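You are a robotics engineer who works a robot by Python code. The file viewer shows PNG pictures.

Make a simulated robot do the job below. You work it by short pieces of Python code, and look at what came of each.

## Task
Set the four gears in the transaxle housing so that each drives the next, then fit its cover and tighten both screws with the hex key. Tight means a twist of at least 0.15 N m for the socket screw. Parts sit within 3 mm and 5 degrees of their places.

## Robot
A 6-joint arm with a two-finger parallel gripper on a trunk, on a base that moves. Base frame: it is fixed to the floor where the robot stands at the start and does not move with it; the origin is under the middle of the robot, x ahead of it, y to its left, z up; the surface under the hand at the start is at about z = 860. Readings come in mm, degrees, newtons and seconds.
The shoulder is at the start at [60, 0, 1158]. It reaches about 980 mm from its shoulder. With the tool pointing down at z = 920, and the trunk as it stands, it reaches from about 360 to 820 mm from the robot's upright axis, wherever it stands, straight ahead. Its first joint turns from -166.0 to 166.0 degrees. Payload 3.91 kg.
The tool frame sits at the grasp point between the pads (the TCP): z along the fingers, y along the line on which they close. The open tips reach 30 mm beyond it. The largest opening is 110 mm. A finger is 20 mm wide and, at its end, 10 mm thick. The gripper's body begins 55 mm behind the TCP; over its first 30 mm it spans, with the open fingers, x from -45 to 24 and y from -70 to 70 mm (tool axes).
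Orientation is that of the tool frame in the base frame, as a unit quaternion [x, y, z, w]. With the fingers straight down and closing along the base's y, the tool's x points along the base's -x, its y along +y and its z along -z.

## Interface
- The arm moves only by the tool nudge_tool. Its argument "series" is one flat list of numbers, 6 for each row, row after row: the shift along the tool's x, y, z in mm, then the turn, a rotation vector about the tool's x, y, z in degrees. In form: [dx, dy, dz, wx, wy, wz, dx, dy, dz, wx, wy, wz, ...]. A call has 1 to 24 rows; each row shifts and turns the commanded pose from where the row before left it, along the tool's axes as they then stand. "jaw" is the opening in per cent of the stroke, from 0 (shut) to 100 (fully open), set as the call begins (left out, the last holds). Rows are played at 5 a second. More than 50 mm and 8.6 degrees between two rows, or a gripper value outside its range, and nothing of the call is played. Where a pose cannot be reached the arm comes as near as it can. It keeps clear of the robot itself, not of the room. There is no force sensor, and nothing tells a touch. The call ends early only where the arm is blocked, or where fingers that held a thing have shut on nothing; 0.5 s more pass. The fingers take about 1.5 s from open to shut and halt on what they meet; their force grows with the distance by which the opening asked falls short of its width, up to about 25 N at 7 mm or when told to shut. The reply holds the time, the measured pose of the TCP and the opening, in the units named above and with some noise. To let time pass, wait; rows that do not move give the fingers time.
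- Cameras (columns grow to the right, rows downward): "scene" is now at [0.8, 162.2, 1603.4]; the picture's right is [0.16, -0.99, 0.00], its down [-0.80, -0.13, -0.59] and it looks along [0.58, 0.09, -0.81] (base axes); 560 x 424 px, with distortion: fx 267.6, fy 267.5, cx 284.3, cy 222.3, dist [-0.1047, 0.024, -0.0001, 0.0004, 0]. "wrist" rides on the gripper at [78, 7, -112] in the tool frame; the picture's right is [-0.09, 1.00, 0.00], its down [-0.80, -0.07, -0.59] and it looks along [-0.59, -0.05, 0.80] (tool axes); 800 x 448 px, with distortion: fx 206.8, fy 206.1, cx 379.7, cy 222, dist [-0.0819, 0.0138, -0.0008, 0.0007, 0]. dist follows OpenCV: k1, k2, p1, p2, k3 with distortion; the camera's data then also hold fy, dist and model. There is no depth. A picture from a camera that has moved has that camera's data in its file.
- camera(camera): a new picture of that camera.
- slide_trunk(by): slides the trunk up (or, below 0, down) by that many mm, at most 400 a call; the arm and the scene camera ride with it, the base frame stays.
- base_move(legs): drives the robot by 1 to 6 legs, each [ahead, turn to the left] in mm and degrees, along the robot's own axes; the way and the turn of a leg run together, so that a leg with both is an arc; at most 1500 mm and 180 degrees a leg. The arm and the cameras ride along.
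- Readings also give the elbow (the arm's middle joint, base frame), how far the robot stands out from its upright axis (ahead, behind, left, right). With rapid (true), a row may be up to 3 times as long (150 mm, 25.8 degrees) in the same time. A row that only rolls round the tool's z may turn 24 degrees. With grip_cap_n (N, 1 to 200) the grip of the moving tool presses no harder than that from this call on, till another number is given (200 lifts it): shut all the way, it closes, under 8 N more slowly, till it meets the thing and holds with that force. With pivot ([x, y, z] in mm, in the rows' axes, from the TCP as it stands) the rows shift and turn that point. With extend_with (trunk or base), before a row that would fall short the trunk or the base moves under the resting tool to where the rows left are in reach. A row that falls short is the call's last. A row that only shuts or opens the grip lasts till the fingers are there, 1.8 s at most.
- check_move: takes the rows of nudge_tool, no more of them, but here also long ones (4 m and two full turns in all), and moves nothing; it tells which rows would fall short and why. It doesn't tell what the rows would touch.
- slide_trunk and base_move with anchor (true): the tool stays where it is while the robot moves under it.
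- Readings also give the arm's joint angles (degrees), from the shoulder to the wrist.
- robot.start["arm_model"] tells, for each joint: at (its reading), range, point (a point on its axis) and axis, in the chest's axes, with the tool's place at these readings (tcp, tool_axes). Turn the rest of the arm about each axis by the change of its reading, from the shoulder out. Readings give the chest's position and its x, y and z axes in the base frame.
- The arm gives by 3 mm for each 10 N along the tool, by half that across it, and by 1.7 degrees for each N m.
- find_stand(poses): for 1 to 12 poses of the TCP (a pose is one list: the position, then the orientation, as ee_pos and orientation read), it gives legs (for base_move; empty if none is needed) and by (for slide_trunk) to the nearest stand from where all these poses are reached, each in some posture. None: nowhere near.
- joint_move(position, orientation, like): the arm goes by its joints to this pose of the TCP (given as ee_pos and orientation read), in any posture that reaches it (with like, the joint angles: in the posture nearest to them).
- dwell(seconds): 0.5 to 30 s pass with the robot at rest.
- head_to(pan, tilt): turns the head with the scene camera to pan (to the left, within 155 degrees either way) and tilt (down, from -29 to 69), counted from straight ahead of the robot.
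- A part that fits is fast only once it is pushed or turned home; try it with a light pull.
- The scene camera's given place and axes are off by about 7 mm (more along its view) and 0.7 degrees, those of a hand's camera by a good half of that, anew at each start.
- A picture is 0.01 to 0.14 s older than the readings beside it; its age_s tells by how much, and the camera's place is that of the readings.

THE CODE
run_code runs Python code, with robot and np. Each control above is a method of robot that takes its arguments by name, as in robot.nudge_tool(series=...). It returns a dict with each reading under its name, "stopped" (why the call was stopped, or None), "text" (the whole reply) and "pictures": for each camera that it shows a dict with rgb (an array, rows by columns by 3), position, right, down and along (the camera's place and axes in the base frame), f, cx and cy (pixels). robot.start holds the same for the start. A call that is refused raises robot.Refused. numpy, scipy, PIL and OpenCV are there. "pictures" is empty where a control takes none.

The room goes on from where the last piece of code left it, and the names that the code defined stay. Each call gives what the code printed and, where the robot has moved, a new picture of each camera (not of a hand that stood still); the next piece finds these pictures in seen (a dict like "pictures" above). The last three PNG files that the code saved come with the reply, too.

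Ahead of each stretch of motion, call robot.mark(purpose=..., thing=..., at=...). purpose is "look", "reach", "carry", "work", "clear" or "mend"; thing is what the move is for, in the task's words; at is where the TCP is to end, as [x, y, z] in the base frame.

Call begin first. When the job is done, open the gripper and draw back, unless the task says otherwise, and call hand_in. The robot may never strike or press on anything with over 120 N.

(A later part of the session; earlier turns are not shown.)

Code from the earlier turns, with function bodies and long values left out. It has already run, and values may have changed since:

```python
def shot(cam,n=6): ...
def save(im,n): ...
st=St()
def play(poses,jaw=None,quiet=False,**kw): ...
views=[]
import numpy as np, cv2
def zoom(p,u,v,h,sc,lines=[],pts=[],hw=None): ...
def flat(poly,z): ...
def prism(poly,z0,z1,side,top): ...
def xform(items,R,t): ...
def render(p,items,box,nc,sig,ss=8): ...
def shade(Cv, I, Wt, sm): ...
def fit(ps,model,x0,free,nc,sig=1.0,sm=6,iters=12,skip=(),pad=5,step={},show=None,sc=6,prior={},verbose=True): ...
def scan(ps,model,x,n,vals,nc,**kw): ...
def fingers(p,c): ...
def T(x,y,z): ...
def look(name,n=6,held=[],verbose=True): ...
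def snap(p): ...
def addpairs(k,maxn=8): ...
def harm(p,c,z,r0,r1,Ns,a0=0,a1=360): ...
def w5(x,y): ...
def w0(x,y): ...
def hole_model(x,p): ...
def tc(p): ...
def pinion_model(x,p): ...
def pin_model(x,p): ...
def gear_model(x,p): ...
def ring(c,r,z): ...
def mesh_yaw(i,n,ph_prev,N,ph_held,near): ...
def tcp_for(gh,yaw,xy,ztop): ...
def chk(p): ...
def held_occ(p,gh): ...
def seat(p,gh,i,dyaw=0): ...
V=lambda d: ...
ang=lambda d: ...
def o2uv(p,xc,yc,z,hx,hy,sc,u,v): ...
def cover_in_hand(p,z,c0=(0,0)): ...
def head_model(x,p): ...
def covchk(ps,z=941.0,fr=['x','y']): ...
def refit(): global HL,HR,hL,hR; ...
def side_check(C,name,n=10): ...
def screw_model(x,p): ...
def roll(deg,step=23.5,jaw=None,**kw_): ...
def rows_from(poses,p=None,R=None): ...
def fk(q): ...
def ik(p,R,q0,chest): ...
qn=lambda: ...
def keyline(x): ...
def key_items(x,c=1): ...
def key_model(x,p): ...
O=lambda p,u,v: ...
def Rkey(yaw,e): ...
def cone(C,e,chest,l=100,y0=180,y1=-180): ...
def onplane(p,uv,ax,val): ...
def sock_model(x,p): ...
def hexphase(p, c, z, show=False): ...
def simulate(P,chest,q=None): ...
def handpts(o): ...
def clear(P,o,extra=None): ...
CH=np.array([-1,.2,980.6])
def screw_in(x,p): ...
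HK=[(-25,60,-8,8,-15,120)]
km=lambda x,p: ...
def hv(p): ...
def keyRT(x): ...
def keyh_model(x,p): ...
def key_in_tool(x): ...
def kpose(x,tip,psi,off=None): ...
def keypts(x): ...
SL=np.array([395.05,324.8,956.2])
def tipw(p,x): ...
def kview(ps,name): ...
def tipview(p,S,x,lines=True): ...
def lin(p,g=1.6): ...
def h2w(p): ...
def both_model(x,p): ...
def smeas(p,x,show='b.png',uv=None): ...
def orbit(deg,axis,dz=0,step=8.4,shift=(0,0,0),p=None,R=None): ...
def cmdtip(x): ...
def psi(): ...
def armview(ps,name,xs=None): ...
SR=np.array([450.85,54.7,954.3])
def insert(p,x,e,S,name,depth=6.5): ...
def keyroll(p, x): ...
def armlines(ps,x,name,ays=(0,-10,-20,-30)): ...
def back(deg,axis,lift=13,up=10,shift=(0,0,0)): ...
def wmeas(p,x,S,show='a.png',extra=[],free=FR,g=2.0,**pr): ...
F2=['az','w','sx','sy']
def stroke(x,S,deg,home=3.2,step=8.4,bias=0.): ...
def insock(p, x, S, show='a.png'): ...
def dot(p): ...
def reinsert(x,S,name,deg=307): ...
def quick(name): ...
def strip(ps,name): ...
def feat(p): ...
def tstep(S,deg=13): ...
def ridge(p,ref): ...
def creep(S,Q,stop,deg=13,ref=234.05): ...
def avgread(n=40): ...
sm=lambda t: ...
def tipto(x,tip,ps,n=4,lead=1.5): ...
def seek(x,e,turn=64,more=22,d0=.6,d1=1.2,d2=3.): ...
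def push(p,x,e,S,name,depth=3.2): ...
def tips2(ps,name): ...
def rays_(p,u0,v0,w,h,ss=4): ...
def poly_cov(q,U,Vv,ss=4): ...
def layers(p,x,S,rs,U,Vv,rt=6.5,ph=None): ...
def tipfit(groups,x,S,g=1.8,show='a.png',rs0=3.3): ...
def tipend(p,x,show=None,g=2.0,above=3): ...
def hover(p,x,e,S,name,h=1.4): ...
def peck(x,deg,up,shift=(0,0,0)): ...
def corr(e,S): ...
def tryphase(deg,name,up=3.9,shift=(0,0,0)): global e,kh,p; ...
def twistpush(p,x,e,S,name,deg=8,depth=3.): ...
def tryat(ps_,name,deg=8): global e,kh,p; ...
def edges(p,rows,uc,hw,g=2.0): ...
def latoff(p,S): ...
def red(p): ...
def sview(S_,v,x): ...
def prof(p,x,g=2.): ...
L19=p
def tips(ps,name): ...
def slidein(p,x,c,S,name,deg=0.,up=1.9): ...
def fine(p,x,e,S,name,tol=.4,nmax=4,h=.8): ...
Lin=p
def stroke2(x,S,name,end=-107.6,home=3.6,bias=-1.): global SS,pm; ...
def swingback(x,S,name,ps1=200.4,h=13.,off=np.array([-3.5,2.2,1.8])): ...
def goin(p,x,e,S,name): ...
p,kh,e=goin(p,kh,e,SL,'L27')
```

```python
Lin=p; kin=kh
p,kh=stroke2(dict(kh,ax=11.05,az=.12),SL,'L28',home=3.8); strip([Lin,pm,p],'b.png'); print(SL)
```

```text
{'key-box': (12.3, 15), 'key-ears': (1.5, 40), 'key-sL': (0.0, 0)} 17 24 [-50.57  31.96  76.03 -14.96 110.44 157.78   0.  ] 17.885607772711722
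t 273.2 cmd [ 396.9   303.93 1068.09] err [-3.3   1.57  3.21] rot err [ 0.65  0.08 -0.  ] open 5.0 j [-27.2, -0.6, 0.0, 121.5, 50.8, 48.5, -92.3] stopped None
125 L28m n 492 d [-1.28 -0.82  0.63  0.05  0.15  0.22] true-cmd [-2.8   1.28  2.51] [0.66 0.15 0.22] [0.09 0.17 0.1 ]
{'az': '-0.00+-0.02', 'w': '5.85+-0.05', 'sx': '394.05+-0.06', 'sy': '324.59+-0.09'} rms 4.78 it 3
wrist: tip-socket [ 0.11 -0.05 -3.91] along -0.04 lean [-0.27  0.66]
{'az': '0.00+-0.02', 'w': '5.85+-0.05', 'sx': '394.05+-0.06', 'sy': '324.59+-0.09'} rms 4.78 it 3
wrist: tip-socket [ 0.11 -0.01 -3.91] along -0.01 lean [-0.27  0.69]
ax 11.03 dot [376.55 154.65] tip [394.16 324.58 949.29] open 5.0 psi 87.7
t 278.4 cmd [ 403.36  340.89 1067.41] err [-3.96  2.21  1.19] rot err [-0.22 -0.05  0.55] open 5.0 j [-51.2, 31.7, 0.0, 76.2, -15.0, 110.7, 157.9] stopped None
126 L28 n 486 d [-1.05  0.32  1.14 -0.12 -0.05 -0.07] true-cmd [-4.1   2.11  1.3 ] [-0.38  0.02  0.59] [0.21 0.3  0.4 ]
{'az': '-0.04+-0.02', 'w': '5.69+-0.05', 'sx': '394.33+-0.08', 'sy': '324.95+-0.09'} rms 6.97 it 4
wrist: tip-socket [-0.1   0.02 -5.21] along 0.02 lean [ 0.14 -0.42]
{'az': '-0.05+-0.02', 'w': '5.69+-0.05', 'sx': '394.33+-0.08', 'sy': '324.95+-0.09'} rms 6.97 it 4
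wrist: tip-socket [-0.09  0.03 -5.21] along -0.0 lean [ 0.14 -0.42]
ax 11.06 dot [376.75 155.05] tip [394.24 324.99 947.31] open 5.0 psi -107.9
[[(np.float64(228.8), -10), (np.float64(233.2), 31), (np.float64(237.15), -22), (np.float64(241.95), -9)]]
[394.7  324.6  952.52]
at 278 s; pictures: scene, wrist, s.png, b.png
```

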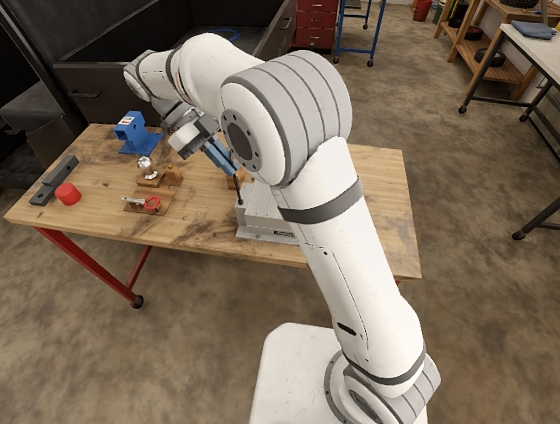

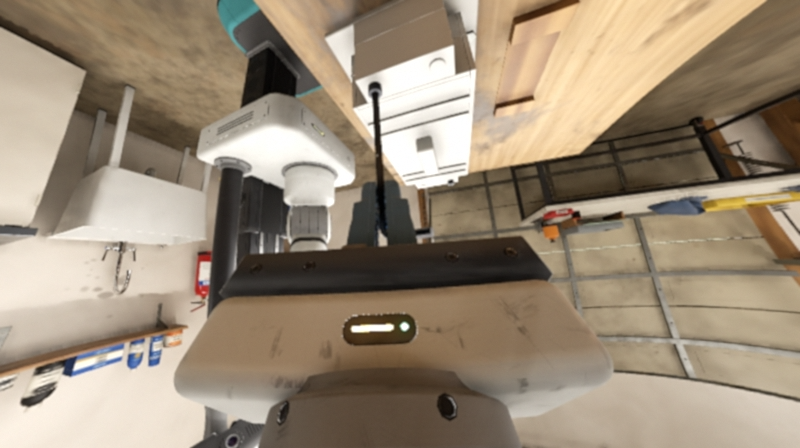

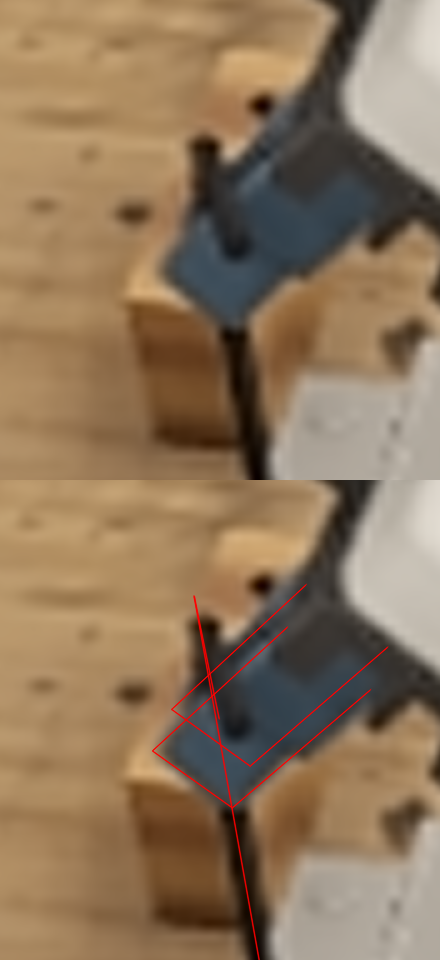

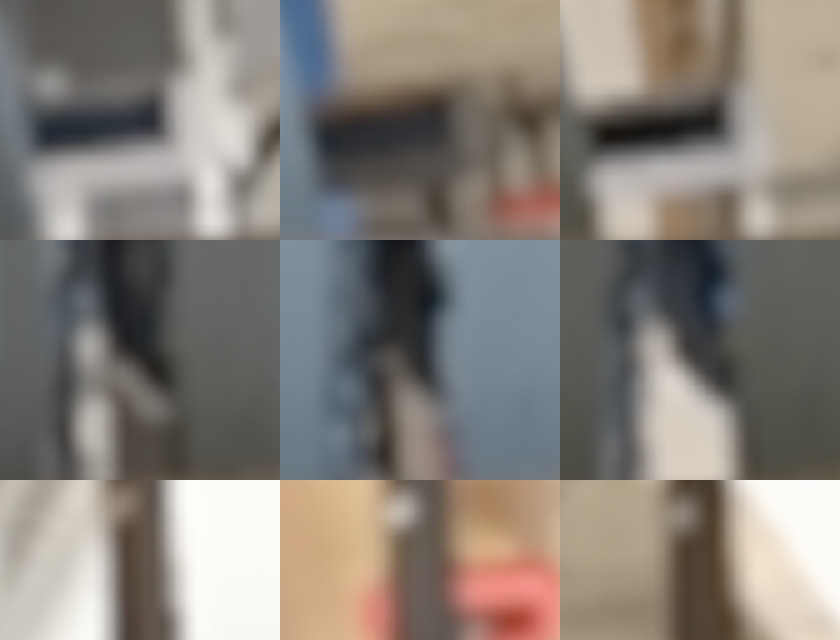

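```python
L28=p
robot.mark(purpose='work',thing='hex key, back for the next stroke on the left screw',at=[float(v) for v in orbit(308,SL-st.off,18)[-1][0]])
p,kh,e=swingback(dict(kin,ax=kin['ax']-.1),SL,'L29',ps1=psi()+308,h=13.,off=np.array([-2.9,2.1,0.]))
dd=dot(p)[1]-153.9; dr=ridge(p,232.6)-232.65; sol=np.linalg.solve([[-.67,1.08],[.26,1.45]],[dd,dr]); print('tilt, slide up',sol)
kh,e=wmeas(p,dict(kin,ax=kin['ax']+sol[0],y=kin['y']-sol[1]),SL,free=F2,show=None); prof(p,kh)
save(np.hstack([zoom(q_,376,88,16,14,hw=14) for q_ in (views[120],p)]),'b.png')
```

```text
lift err -0.9059722938586674
t 284.8 cmd [ 413.04  328.57 1087.02] err [-3.94  1.83  0.58] rot err [0.11 0.19 0.54] open 4.9 j [-38.3, 31.4, 0.0, 73.9, 12.9, 114.0, -161.5] stopped None
127 L29 n 261 d [-0.45  0.72 -0.31  0.03 -0.   -0.16] true-cmd [-2.64  1.91 -0.5 ] [0.17 0.21 0.24] [0.24 0.13 0.1 ]
{'az': '0.43+-0.03', 'w': '5.65+-0.05', 'sx': '394.49+-0.07', 'sy': '324.82+-0.06'} rms 5.55 it 4
wrist: tip-socket [ 0.18  0.91 12.55] along -0.48 lean [0.6 0.8]
[376.85 153.85] [(233.0, 30)]
[376.45 153.85] [(232.55, 32)]
model top edge [84.61 86.02] u 373.3065272333542
[80 81 82 83 84 85 86 87 88 89]
-6 [50 56 53 43 32 28 27 26 26 26]
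-4.5 [25 32 39 41 34 28 24 23 23 24]
-1 [12 19 27 37 42 28 11  3  2  1]
0 [ 8 16 25 37 43 29 11  4  2  2]
1 [ 7 16 26 37 44 31 13  5  3  3]
4.5 [23 35 53 65 58 44 30 24 23 24]
tilt, slide up [-0.03 -0.06]
{'az': '0.43+-0.03', 'w': '5.64+-0.06', 'sx': '394.49+-0.07', 'sy': '324.82+-0.06'} rms 5.57 it 4
wrist: tip-socket [ 0.3   0.96 12.49] along -0.61 lean [0.67 0.83]
model top edge [84.45 85.86] u 373.29395337856374
[80 81 82 83 84 85 86 87 88 89]
-6 [50 56 53 43 32 28 27 26 26 26]
-4.5 [25 32 39 41 34 28 24 23 23 24]
-1 [12 19 27 37 42 28 11  3  2  1]
0 [ 8 16 26 37 43 29 11  4  2  2]
1 [ 7 16 26 37 44 31 13  5  3  3]
4.5 [23 35 53 65 58 44 30 24 23 24]
at 285 s; pictures: scene, wrist, b.png
```

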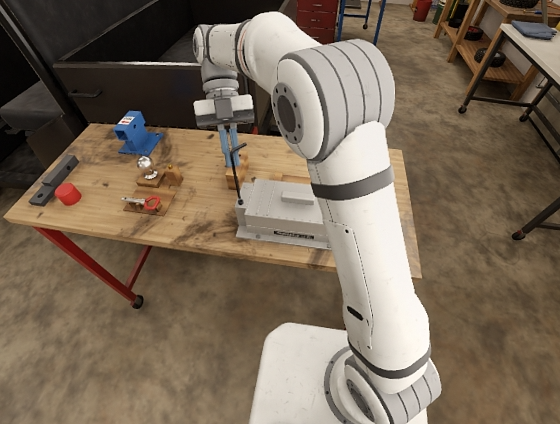

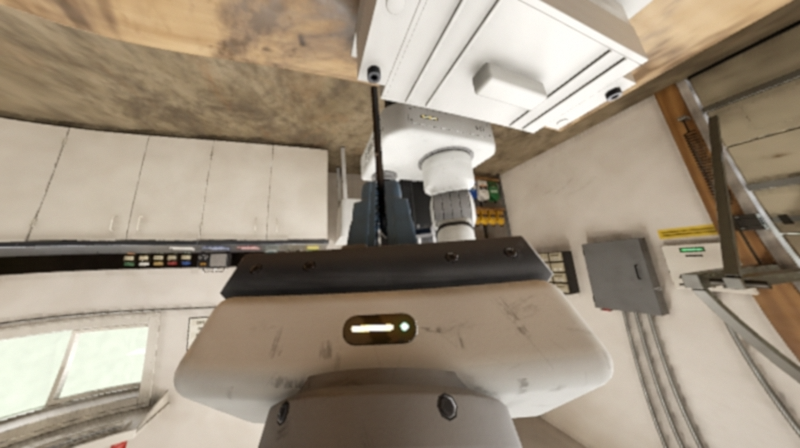

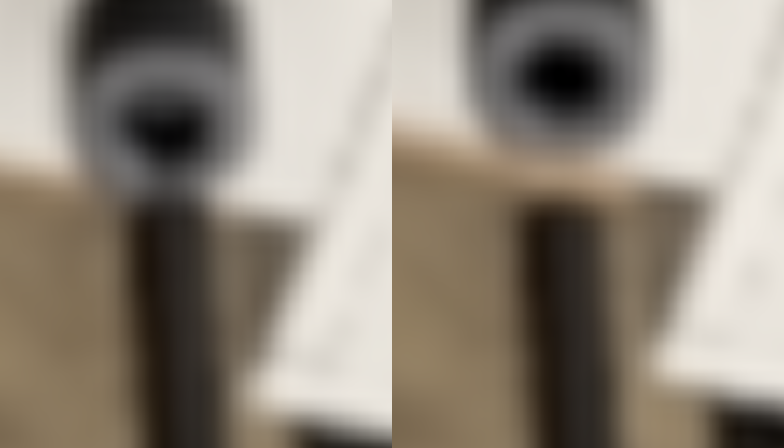

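```python
kh,e=wmeas(p,dict(kh,ax=kh['ax']-.15),SL,free=F2,show=None)
p,kh,e=goin(p,kh,e,SL,'L30')
```

```text
{'az': '0.43+-0.03', 'w': '5.65+-0.05', 'sx': '394.50+-0.07', 'sy': '324.83+-0.07'} rms 5.55 it 4
wrist: tip-socket [ 0.02  0.86 12.48] along -0.32 lean [0.53 0.78]
{'az': '0.40+-0.03', 'w': '5.77+-0.06', 'sx': '394.45+-0.08', 'sy': '324.93+-0.07'} rms 5.41 it 3
wrist: tip-socket [-0.41 -0.19  1.21] along 0.45 lean [0.55 0.74]
dot [376.45 153.95] [(232.55, 30)]
c [ 0.2   0.1  -0.33] e [-0.4   0.16  0.7 ] dot [376.35 153.95] lat 0.40
c [ 0.2  -0.08  0.  ] e [-0.28  0.15  0.48] dot [376.45 153.85] lat 0.39
131 L30d n 334 d [-0.34 -0.84 -1.1   0.02  0.04 -0.02] true-cmd [-2.7   1.66 -1.1 ] [0.44 0.3  0.  ] [0.23 0.13 0.1 ]
{'az': '0.26+-0.04', 'w': '5.76+-0.07', 'sx': '394.38+-0.08', 'sy': '325.05+-0.07'} rms 5.56 it 3
wrist: tip-socket [ 0.38  0.01 -2.51] along -0.36 lean [0.51 0.89]
dot [376.65 154.05] tip [394.76 325.06 950.01] open 5.0
at 288 s; pictures: scene, wrist, b.png
```

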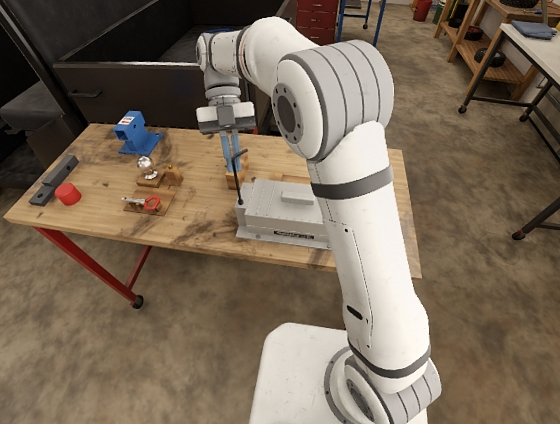

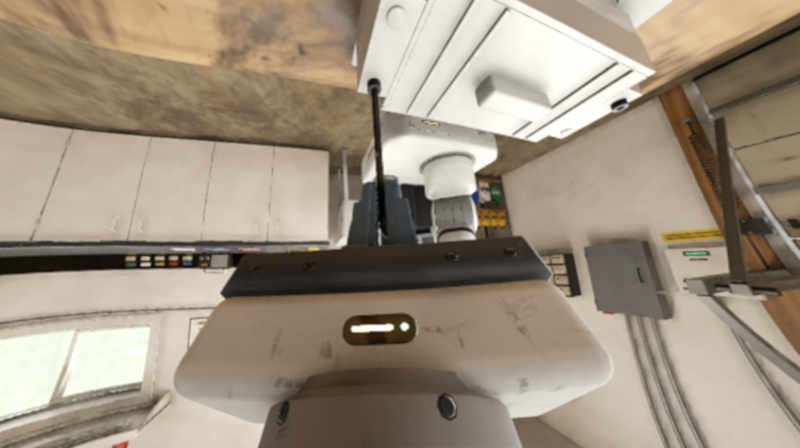

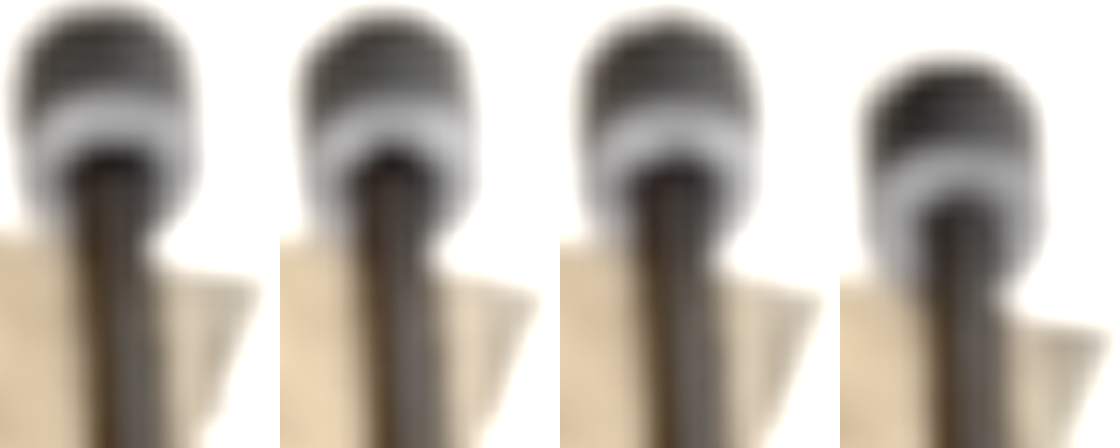

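```python
Lin=p; kin=kh
P=stroke(dict(kh,ax=11.05,az=.12),SL,-57,home=3.9,step=8.3,bias=-1.)
robot.mark(purpose='work',thing='left screw, with the hex key',at=[float(v) for v in P[-1][0]])
play(P); SL[2]-=49*1.25/360
Q=[quick('q')]; print(dot(Q[0]),feat(Q[0]))
def edg(p): return np.array([v for v,s in feat(p)[0] if 226<v<239 and abs(s)>11])
def creep(S,Q,stop,deg=13.9,thing='left screw, with the hex key'):
    d0=dot(Q[-1]); o0=Q[-1]['open']; n=int(((psi()-stop)%360+.5)//deg)
    for i in range(n):
        robot.mark(purpose='work',thing=thing,at=[float(v) for v in orbit(-deg,S-st.off)[-1][0]])
        e0=edg(Q[-1]); p=tstep(S,deg); Q.append(p); e1=edg(p); d=dot(p); m=abs(e0[:,None]-e1[None]).min() if len(e0) and len(e1) else 9
        if m>.45 or abs(d-d0).max()>.55 or abs(p['open']-o0)>.15 or p['rz'][2]>.58 or st.r['stopped']: print('CHANGE',m,d-d0,p['open']-o0); break
        d0=(d+d0)/2
def strip(ps,name):
    save(np.hstack([np.vstack([zoom(dict(rgb=(p['rgb']/255)**.6*255),427,231,12,10,hw=14),zoom(dict(rgb=(p['rgb']/255)**.6*255),384,233,12,10,hw=14),zoom(dict(rgb=(p['rgb']/255)**.6*255),379,155,8,10,hw=14)]) for p in ps]),name)
_f=feat
def feat(p): return [[(float(a),b) for a,b in _f(p)[0]]]
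if Q[0]['rz'][2]<.58: creep(SL,Q,-117)
strip(([Lin]+Q)[-5:],'b.png'); print(SL)
```

```text
t 290.1 cmd [ 411.91  311.8  1068.53] err [-3.61  2.1   0.67] rot err [0.67 0.28 0.12] open 5.0 j [-26.8, 18.5, 0.0, 97.1, 36.8, 86.8, -126.6] stopped None
[376.35 154.45] [[(np.float64(226.85), -56), (np.float64(233.2), 25), (np.float64(236.95), -17), (np.float64(239.6), 15), (np.float64(242.05), -9)]]
psi 129.2 open 5.0 err [-2.54  0.71  0.72] rot [0.7  0.43 0.35] dot [376.45 154.55] [[(226.75, -49), (233.2, 14), (236.3, 26), (239.6, -31)]]
psi 115.3 open 5.0 err [-2.71  1.1   1.06] rot [0.44 0.22 0.24] dot [376.45 154.65] [[(226.75, -46), (236.55, 40), (241.9, -29)]]
psi 101.4 open 5.0 err [-3.54  1.72  1.71] rot [ 0.35 -0.08  0.26] dot [376.55 154.65] [[(241.15, 16)]]
CHANGE 9 [0.13 0.08] 0.0
[394.7  324.6  952.21]
at 293 s; pictures: scene, wrist, b.png
```

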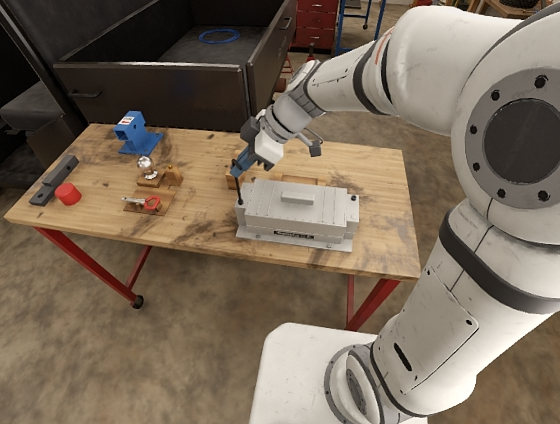

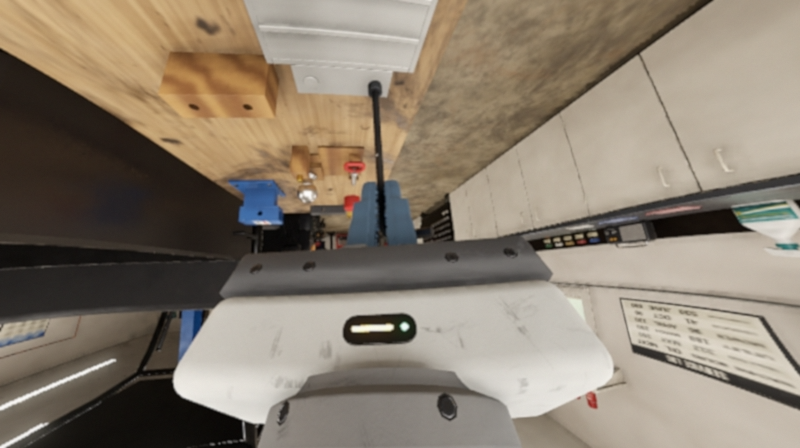

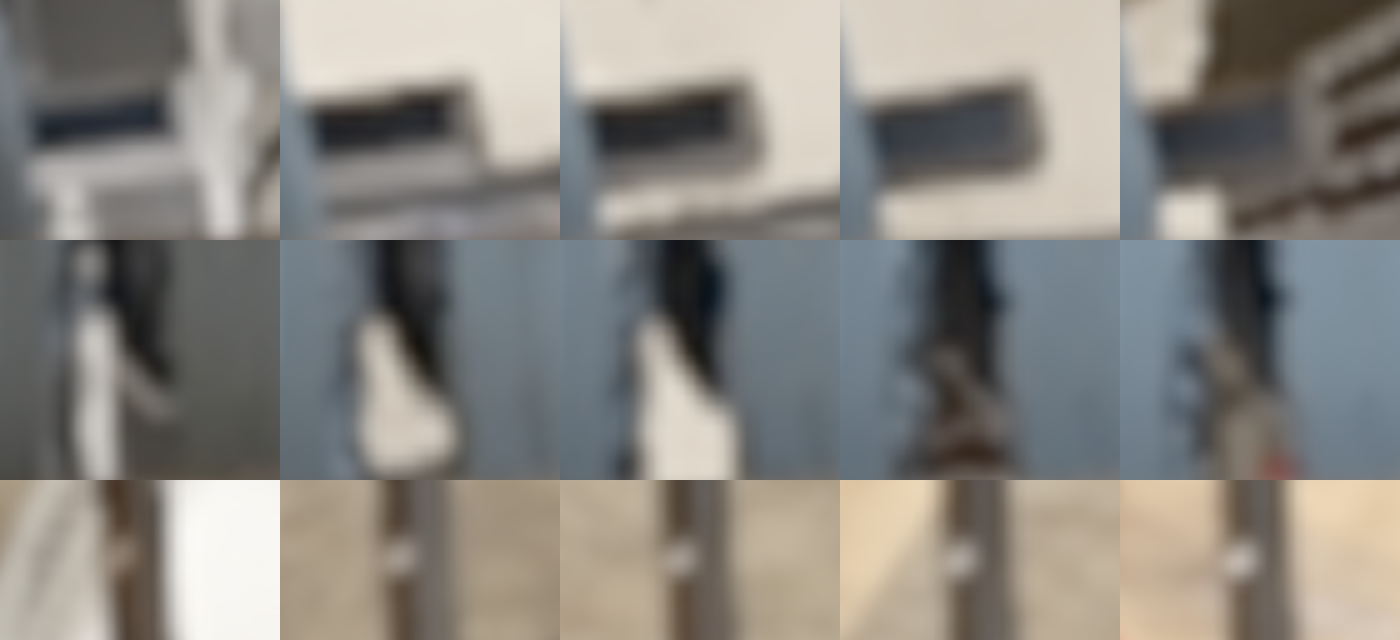

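```python
def creep(S,Q,stop,deg=13.9,thing='left screw, with the hex key'):
    d0=dot(Q[-1]); o0=Q[-1]['open']; n=int(((psi()-stop)%360+.5)//deg)
    for i in range(n):
        robot.mark(purpose='work',thing=thing,at=[float(v) for v in orbit(-deg,S-st.off)[-1][0]])
        e0=np.r_[edg(Q[-1]),226.8,233.2]; p=tstep(S,deg); Q.append(p); e1=edg(p); d=dot(p); m=abs(e0[:,None]-e1[None]).min() if len(e1) else 0
        if m>.45 or abs(d-d0).max()>.5 or abs(p['open']-o0)>.15 or p['rz'][2]>.55 or st.r['stopped']: print('CHANGE',m,d-d0,p['open']-o0); break
        d0=(d+d0)/2
creep(SL,Q,-117); strip(Q[-5:],'b.png'); print(SL,st.r['joint angles'])
```

```text
psi 87.5 open 5.0 err [-2.17  1.    0.26] rot [0.65 0.02 0.35] dot [376.55 154.75] [[(226.75, -21)]]
psi 73.6 open 5.0 err [-2.57  1.23  0.81] rot [0.38 0.01 0.27] dot [376.45 154.75] [[(225.2, -20), (236.95, 17), (241.7, -8)]]
CHANGE 3.75 [-0.1   0.05] 0.0
[394.7  324.6  952.11] [-31.1, -4.7, 0.0, 126.0, 49.3, 36.5, -78.1]
at 295 s; pictures: scene, wrist, b.png
```

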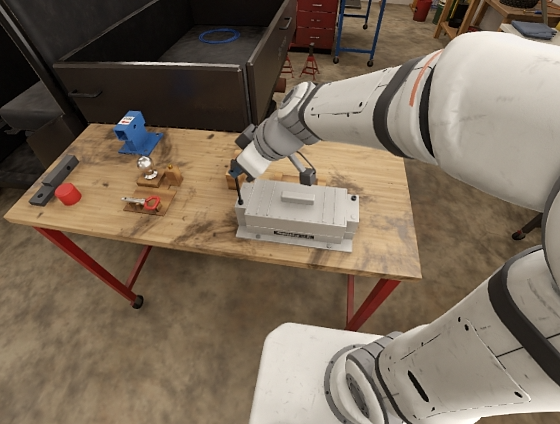

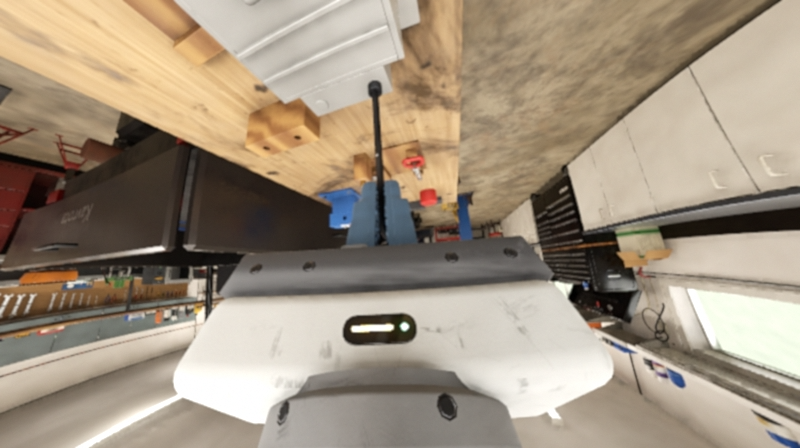

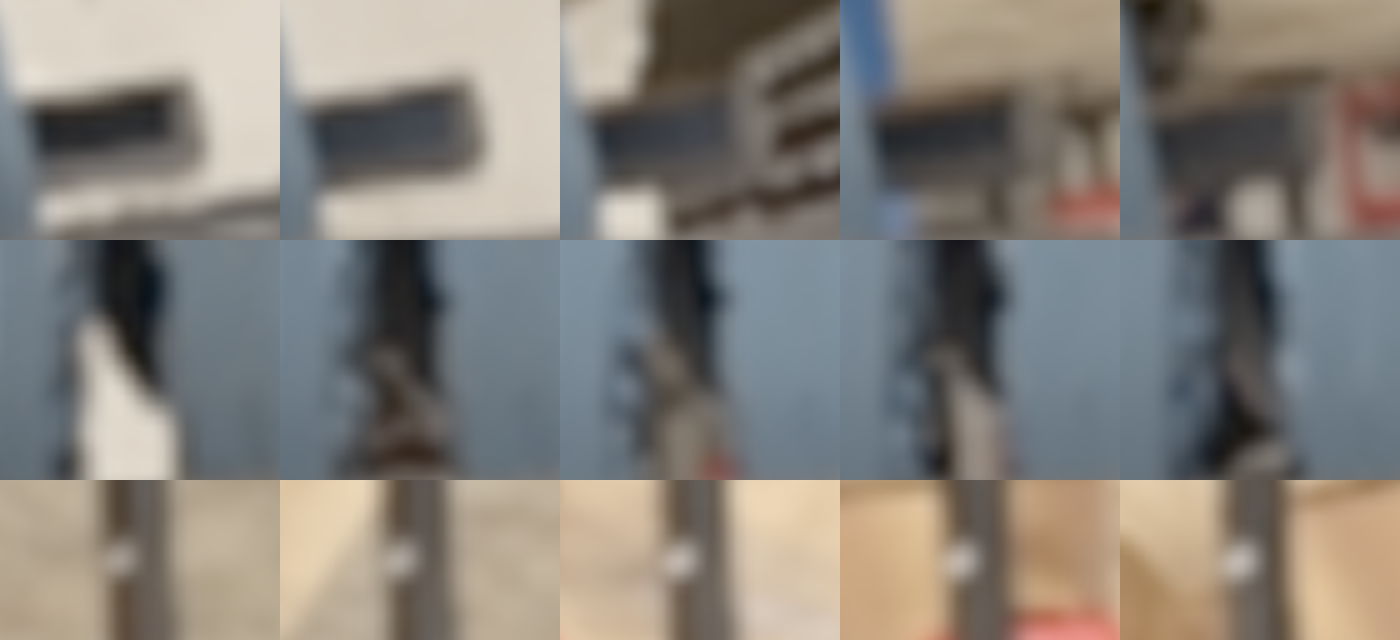

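```python
def creep(S,Q,stop,deg=13.9,thing='left screw, with the hex key'):
    d0=dot(Q[-1]); o0=Q[-1]['open']; n=int(((psi()-stop)%360+.5)//deg)
    for i in range(n):
        robot.mark(purpose='work',thing=thing,at=[float(v) for v in orbit(-deg,S-st.off)[-1][0]])
        e0=np.r_[226.8,233.2,236.7]; p=tstep(S,deg); Q.append(p); e1=edg(p); d=dot(p); m=abs(e0[:,None]-e1[None]).min() if len(e1) else 0
        if m>.45 or abs(d-d0).max()>.5 or abs(p['open']-o0)>.15 or p['rz'][2]>.55 or st.r['stopped']: print('CHANGE',m,d-d0,p['open']-o0); break
        d0=(d+d0)/2
p=look('L31',held=HK); kh=insock(p,kh,SL,show=None)
creep(SL,Q,-117); strip(Q[-5:],'b.png'); print(SL,st.r['joint angles'])
```

```text
132 L31 n 489 d [-0.51 -0.46  0.87 -0.05  0.06 -0.  ] true-cmd [-2.69  1.58  1.16] [ 0.39 -0.03  0.3 ] [0.14 0.2  0.1 ]
{'az': '-0.05+-0.02', 'w': '5.81+-0.04', 'sx': '394.17+-0.05', 'sy': '325.17+-0.07'} rms 3.93 it 2
wrist: tip-socket [-0.35 -1.47 -4.1 ] along -1.51 lean [-0.37 -0.44]
{'az': '-0.02+-0.02', 'w': '5.85+-0.05', 'sx': '394.17+-0.05', 'sy': '325.17+-0.07'} rms 3.95 it 2
wrist: tip-socket [ 0.11 -0.03 -4.11] along 0.0 lean [-0.12  0.33]
ax 11.15 dot [376.45 154.75] tip [394.28 325.14 948.  ] open 5.0 psi 73.6
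psi 59.7 open 5.0 err [-3.47  0.34  1.36] rot [ 0.39 -0.1   0.19] dot [376.55 154.75] [[(226.0, 9), (237.2, -8), (241.75, 15)]]
psi 45.8 open 5.0 err [-3.83  0.14  1.31] rot [ 0.33 -0.05  0.25] dot [376.65 154.75] [[(222.8, -24), (228.65, -8)]]
psi 31.9 open 5.0 err [-2.93 -0.6   1.45] rot [ 0.41 -0.02  0.02] dot [376.75 154.75] [[]]
psi 18.0 open 4.9 err [-3.93  0.21  1.3 ] rot [ 0.25 -0.08  0.29] dot [376.75 154.75] [[(228.35, -10), (233.4, 10)]]
psi 4.1 open 5.0 err [-3.55  0.61  1.05] rot [ 0.27 -0.37  0.05] dot [376.65 154.75] [[(228.55, -12), (233.4, 12)]]
psi -9.8 open 5.0 err [-4.63  1.14  1.6 ] rot [ 0.24 -0.14  0.23] dot [376.75 154.85] [[(228.45, -15), (233.4, 14)]]
psi -23.7 open 5.0 err [-3.54  0.77  0.45] rot [ 0.32 -0.22  0.32] dot [376.75 154.85] [[(227.5, -21), (233.45, 20), (236.9, 10), (241.9, -20)]]
psi -37.6 open 4.9 err [-3.82 -0.17  1.2 ] rot [ 0.28 -0.15  0.15] dot [377.05 154.85] [[(228.4, -13), (233.35, 29), (237.6, -12)]]
psi -51.5 open 5.0 err [-3.83  0.85  0.94] rot [ 0.27 -0.06  0.4 ] dot [376.95 154.95] [[(228.3, -15), (233.4, 35), (237.45, 11), (241.3, -33)]]
psi -65.4 open 5.0 err [-4.59  1.31  2.09] rot [-0.22 -0.12  0.12] dot [376.55 154.95] [[(229.0, -11), (233.55, 36), (241.35, -20)]]
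psi -79.3 open 4.9 err [-4.18 -0.86  0.44] rot [-0.47 -0.19  0.71] dot [376.05 154.65] [[(224.2, 12), (227.75, -19), (233.55, 29), (237.4, -26), (239.9, 15), (242.1, -13)]]
CHANGE 0.35000000000002274 [-0.69 -0.27] -0.09999999999999964
[394.7  324.6  951.58] [-57.4, 25.5, 0.0, 86.6, -28.0, 99.3, 139.1]
at 305 s; pictures: scene, wrist, b.png
```

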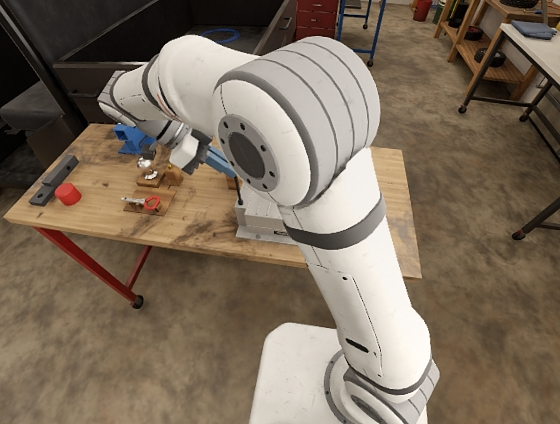

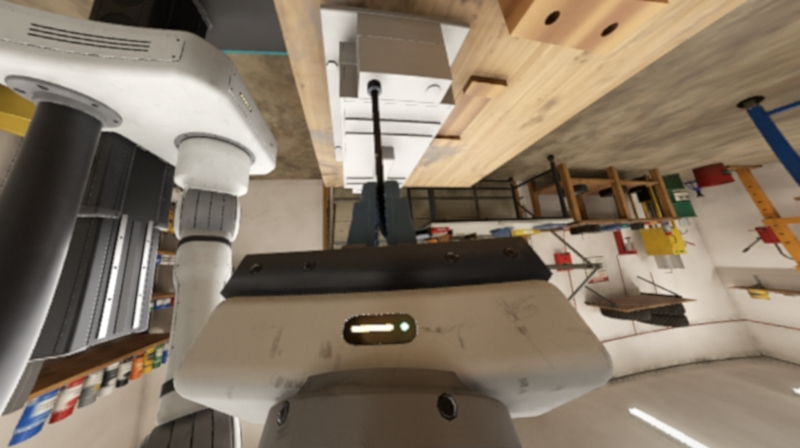

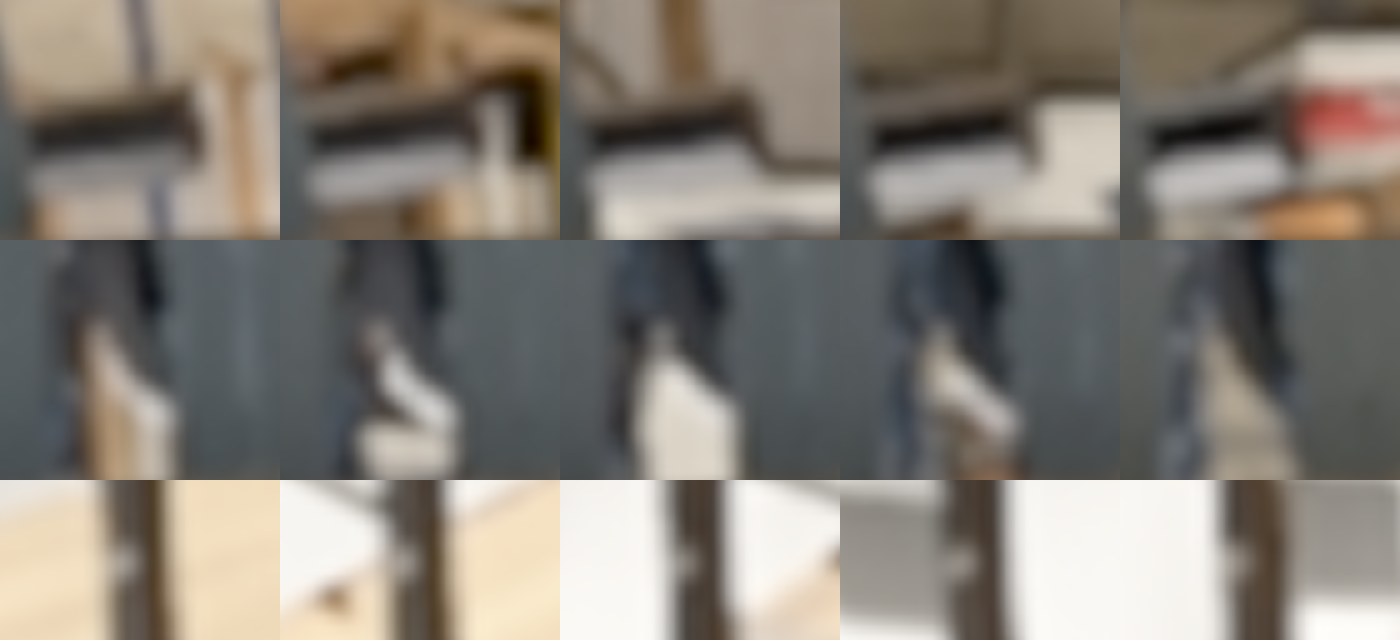

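```python
La=look('L32',held=HK); kh=insock(La,kh,SL,show=None)
robot.mark(purpose='work',thing='left screw, with the hex key',at=[float(v) for v in orbit(-6,SL-st.off)[-1][0]])
z=SL[2]; Q.append(tstep(SL,6)); SL[2]=z
Lb=look('L33',held=HK); kh=insock(Lb,kh,SL,show=None); strip(Q[-4:],'b.png'); kview([Q[-3],Lb],'a.png')
```

```text
133 L32 n 335 d [-0.48  0.08  0.   -0.22 -0.08  0.1 ] true-cmd [-3.27  0.82  0.12] [-0.73 -0.18  0.84] [0.26 0.4  0.44]
{'az': '0.31+-0.02', 'w': '5.98+-0.05', 'sx': '394.73+-0.06', 'sy': '324.41+-0.07'} rms 6.91 it 3
wrist: tip-socket [ 0.15 -1.94 -5.03] along 1.94 lean [-0.01 -0.67]
{'az': '0.27+-0.02', 'w': '5.94+-0.05', 'sx': '394.73+-0.06', 'sy': '324.41+-0.07'} rms 6.90 it 1
wrist: tip-socket [-0.2  -0.03 -5.04] along -0.01 lean [-0.2   0.35]
ax 12.19 dot [376.05 154.65] tip [394.53 324.37 946.54] open 4.9 psi -79.3
psi -85.3 open 5.0 err [-3.36  0.11 -0.14] rot [-0.41 -0.48  1.01] dot [376.35 155.25] [[(227.35, -17), (233.55, 29), (236.9, -13), (239.35, 18), (242.0, -28)]]
134 L33 n 462 d [ 0.87  0.11 -0.64 -0.1   0.04  0.14] true-cmd [-3.7   0.68 -0.18] [-0.79 -0.35  1.03] [0.19 0.32 0.4 ]
{'az': '0.45+-0.02', 'w': '5.84+-0.04', 'sx': '394.70+-0.06', 'sy': '324.31+-0.07'} rms 6.39 it 2
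wrist: tip-socket [-0.27 -0.22 -5.34] along 0.2 lean [-0.09  0.31]
{'az': '0.45+-0.02', 'w': '5.84+-0.04', 'sx': '394.70+-0.06', 'sy': '324.32+-0.07'} rms 6.37 it 1
wrist: tip-socket [-0.29 -0.03 -5.34] along 0.01 lean [-0.1   0.42]
ax 12.3 dot [376.15 155.45] tip [394.41 324.29 946.24] open 5.0 psi -85.3
at 306 s; pictures: scene, wrist, b.png, a.png
```

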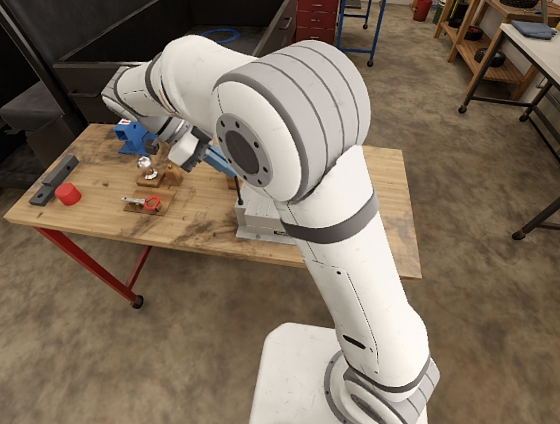

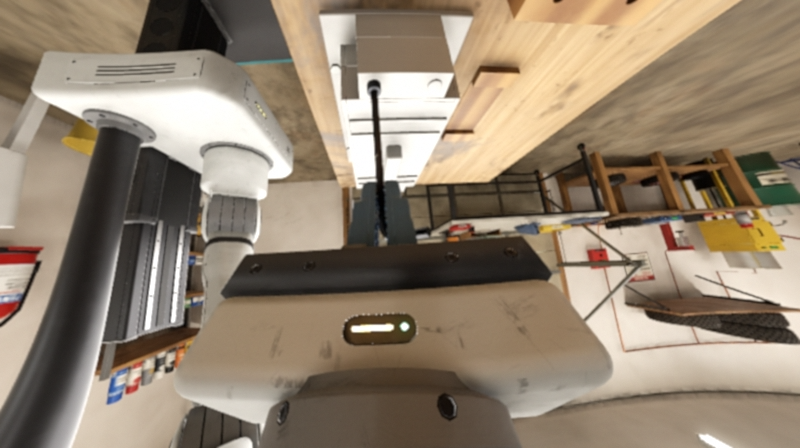

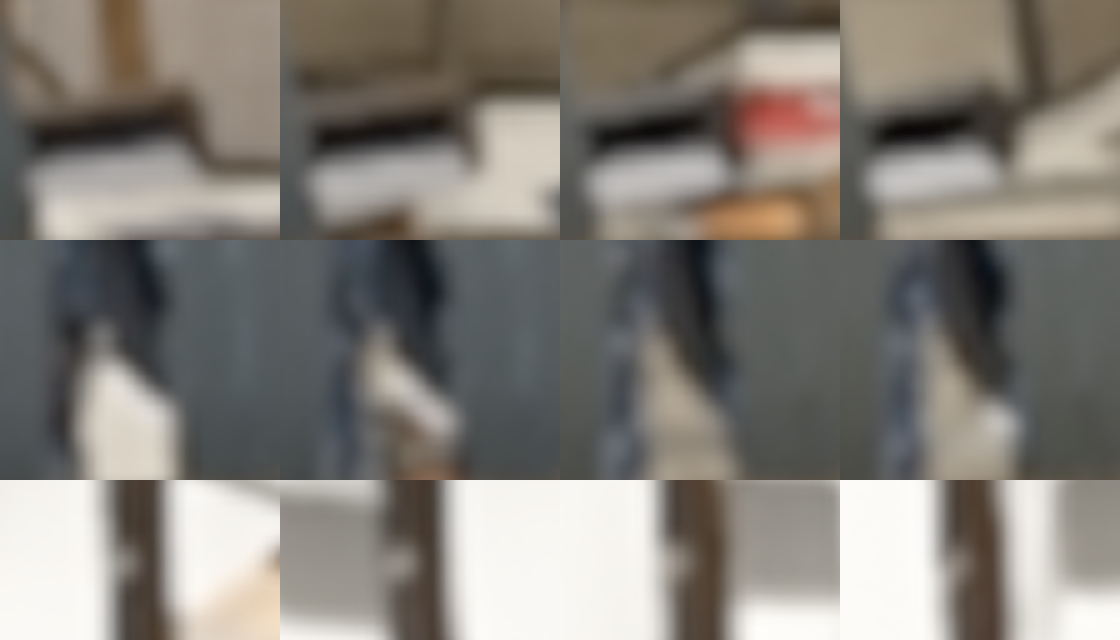

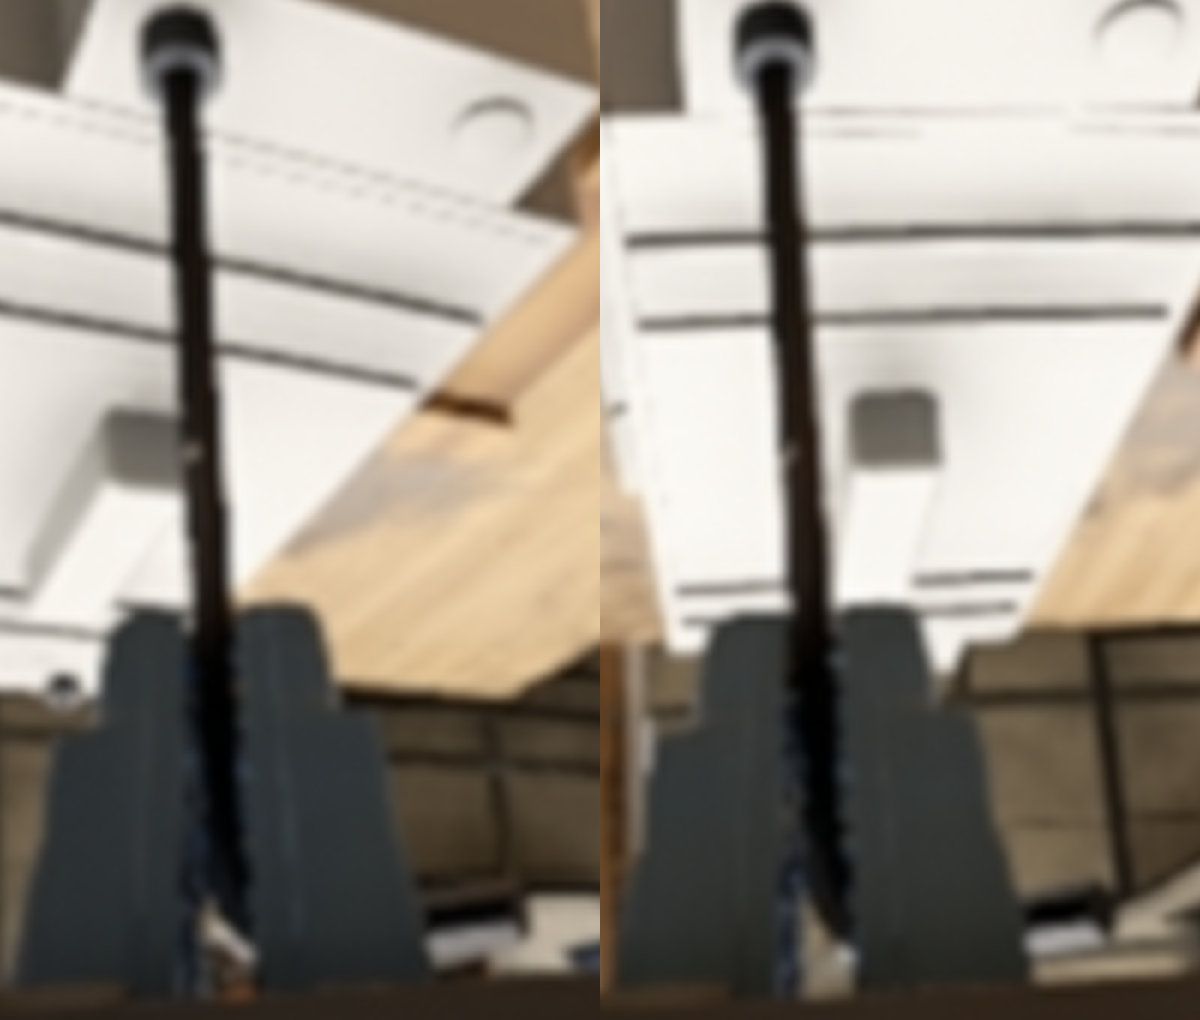

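```python
P0=orbit(10,SL-st.off,.3,5.1); P0+=[(P0[-1][0]+[0,0,d],P0[-1][1]) for d in (1.5,4,7.5)]
robot.mark(purpose='clear',thing='hex key, out of the left screw',at=[float(v) for v in P0[-1][0]])
play(P0)
Lc=look('L34',held=HK); kx,e=wmeas(Lc,kh,SL,free=F2,show=None); print(dot(Lc),feat(Lc)); strip([Q[-3],Lb,Lc],'b.png'); tips([Lb,Lc],'a.png')
```

```text
t 307.9 cmd [ 393.24  340.4  1075.54] err [-3.74  0.5  -0.94] rot err [ 0.   -0.11 -0.17] open 5.0 j [-57.9, 24.1, 0.0, 87.5, -29.0, 98.0, 136.6] stopped None
135 L34 n 321 d [-0.72 -0.38 -0.51 -0.13 -0.08  0.01] true-cmd [-3.15  0.82 -0.55] [-0.08 -0.03  0.05] [0.27 0.39 0.43]
{'az': '-0.02+-0.02', 'w': '5.75+-0.05', 'sx': '394.61+-0.06', 'sy': '323.95+-0.08'} rms 6.95 it 3
wrist: tip-socket [-0.18  2.07  1.89] along -2.05 lean [-0.16  1.16]
[376.85 155.05] [[(224.8, 41), (228.25, -36), (234.05, 38), (238.7, -24)]]
at 308 s; pictures: scene, wrist, b.png, a.png
```

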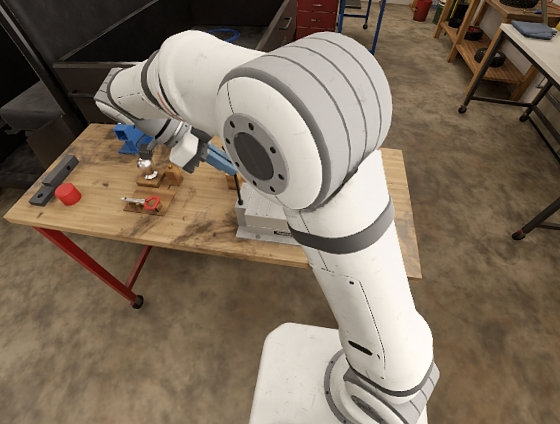

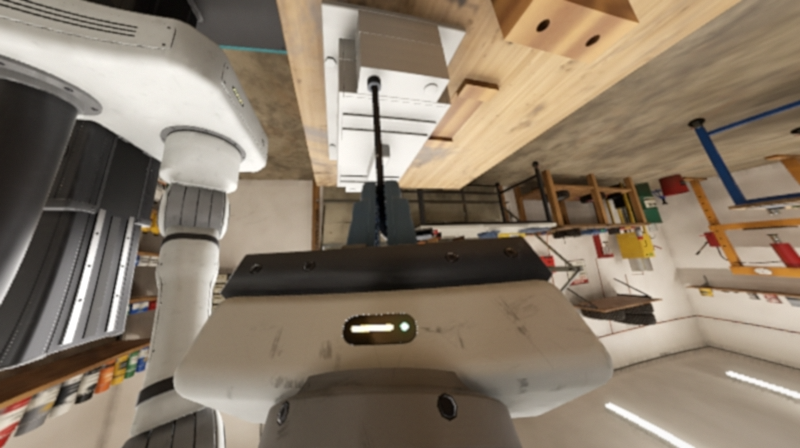

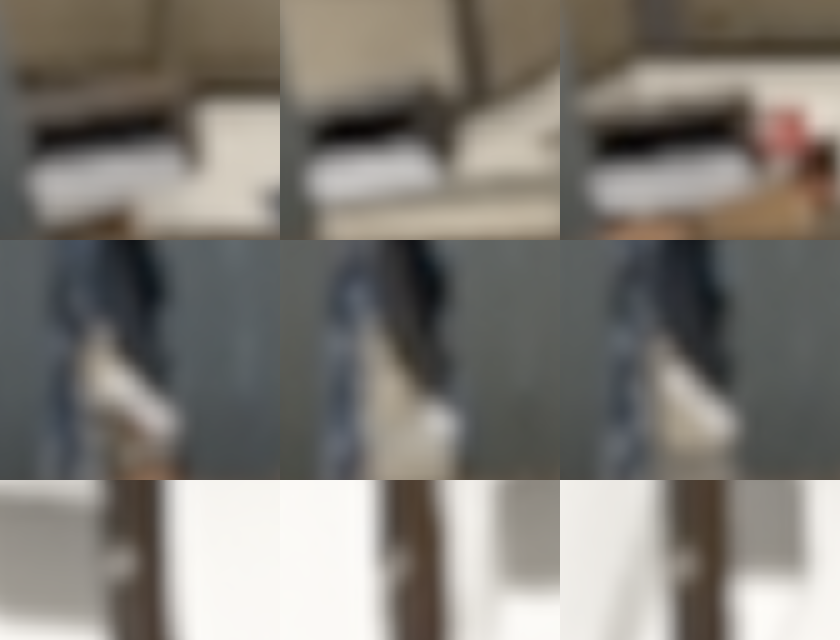

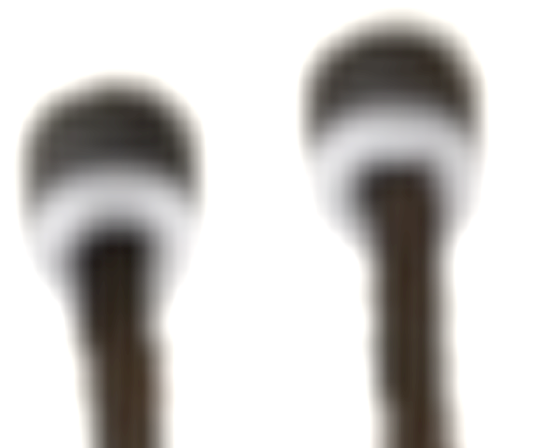

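```python
kh=dict(kx,ax=11.5,az=.15); ps0=psi(); st.off=np.array([-2.3,1.4,-.3]); tt=key_in_tool(kh)[1]
t0=cmdtip(kh); t1=SR+[0,.2,14]-st.off; n=12; P1=[]
for t in np.arange(1,n+1)/n:
    tip=t0+(t1-t0)*sm((t-.1)/.85); tip[2]=t0[2]+(986-t0[2])*np.sin(min(1,t/.3)*np.pi/2)+(t1[2]-986)*sm((t-.68)/.32)
    P1.append((tip-st.R@tt,st.R))
c=clear(P1,5,keypts(kh)); J=simulate(P1,CH); print(c,J[-1],SR,ps0)
assert all(k.startswith('key') for k in c) and J[:,6].max()<.5 and min(v[0] for v in c.values())>3
robot.mark(purpose='mend',thing='right screw, recheck with the hex key',at=[float(v) for v in P1[-1][0]])
play(P1)
p=look('R1',n=12,held=HK); kh,e=wmeas(p,kh,SR,free=F2,show=None); print(dot(p),feat(p)); prof(p,kh); tipend(red(p),kh,above=1); save(zoom(p,376,88,16,14,hw=14),'b.png')
```

```text
{'key-sL': (10.6, 0), 'key-sR': (10.1, 11)} [-29.39   3.46 113.78 -40.47  78.65 118.36   0.  ] [450.95  54.65 951.73] -75.25083913859049
t 310.6 cmd [ 448.92   70.   1087.6 ] err [-2.32 -0.7  -0.6 ] rot err [ 0.17 -0.18  0.04] open 5.0 j [-29.7, 3.0, 0.0, 114.5, -40.4, 78.5, 118.8] stopped None
136 R1 n 643 d [-0.32 -0.48 -0.58 -0.25 -0.16  0.03] true-cmd [-2.72  0.72 -2.29] [-0.17 -0.17  0.06] [0.1  0.22 0.26]
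{'az': '-0.04+-0.02', 'w': '5.77+-0.06', 'sx': '450.80+-0.05', 'sy': '55.06+-0.05'} rms 4.96 it 3
wrist: tip-socket [ 0.45 -1.16 12.08] along 1.24 lean [0.2 0.3]
[376.55 155.15] [[(223.25, -25), (228.55, -8), (234.15, 35), (238.25, -11), (241.95, -19)]]
model top edge [85.36 86.79] u 374.3466207687118
[81 82 83 84 85 86 87 88 89 90]
-6 [66 68 70 72 73 73 73 72 70 68]
-4.5 [48 58 66 70 71 71 67 64 63 60]
-1 [33 49 62 68 59 31 10  4  3  3]
0 [34 51 64 69 56 26  6  2  2  2]
1 [40 55 67 70 59 30  9  3  1  1]
4.5 [85 89 78 66 65 67 67 66 66 67]
tipend ax,az,w [11.52 -0.    5.86] +- [0.02 0.01 0.03]
at 311 s; pictures: scene, wrist, b.png
```

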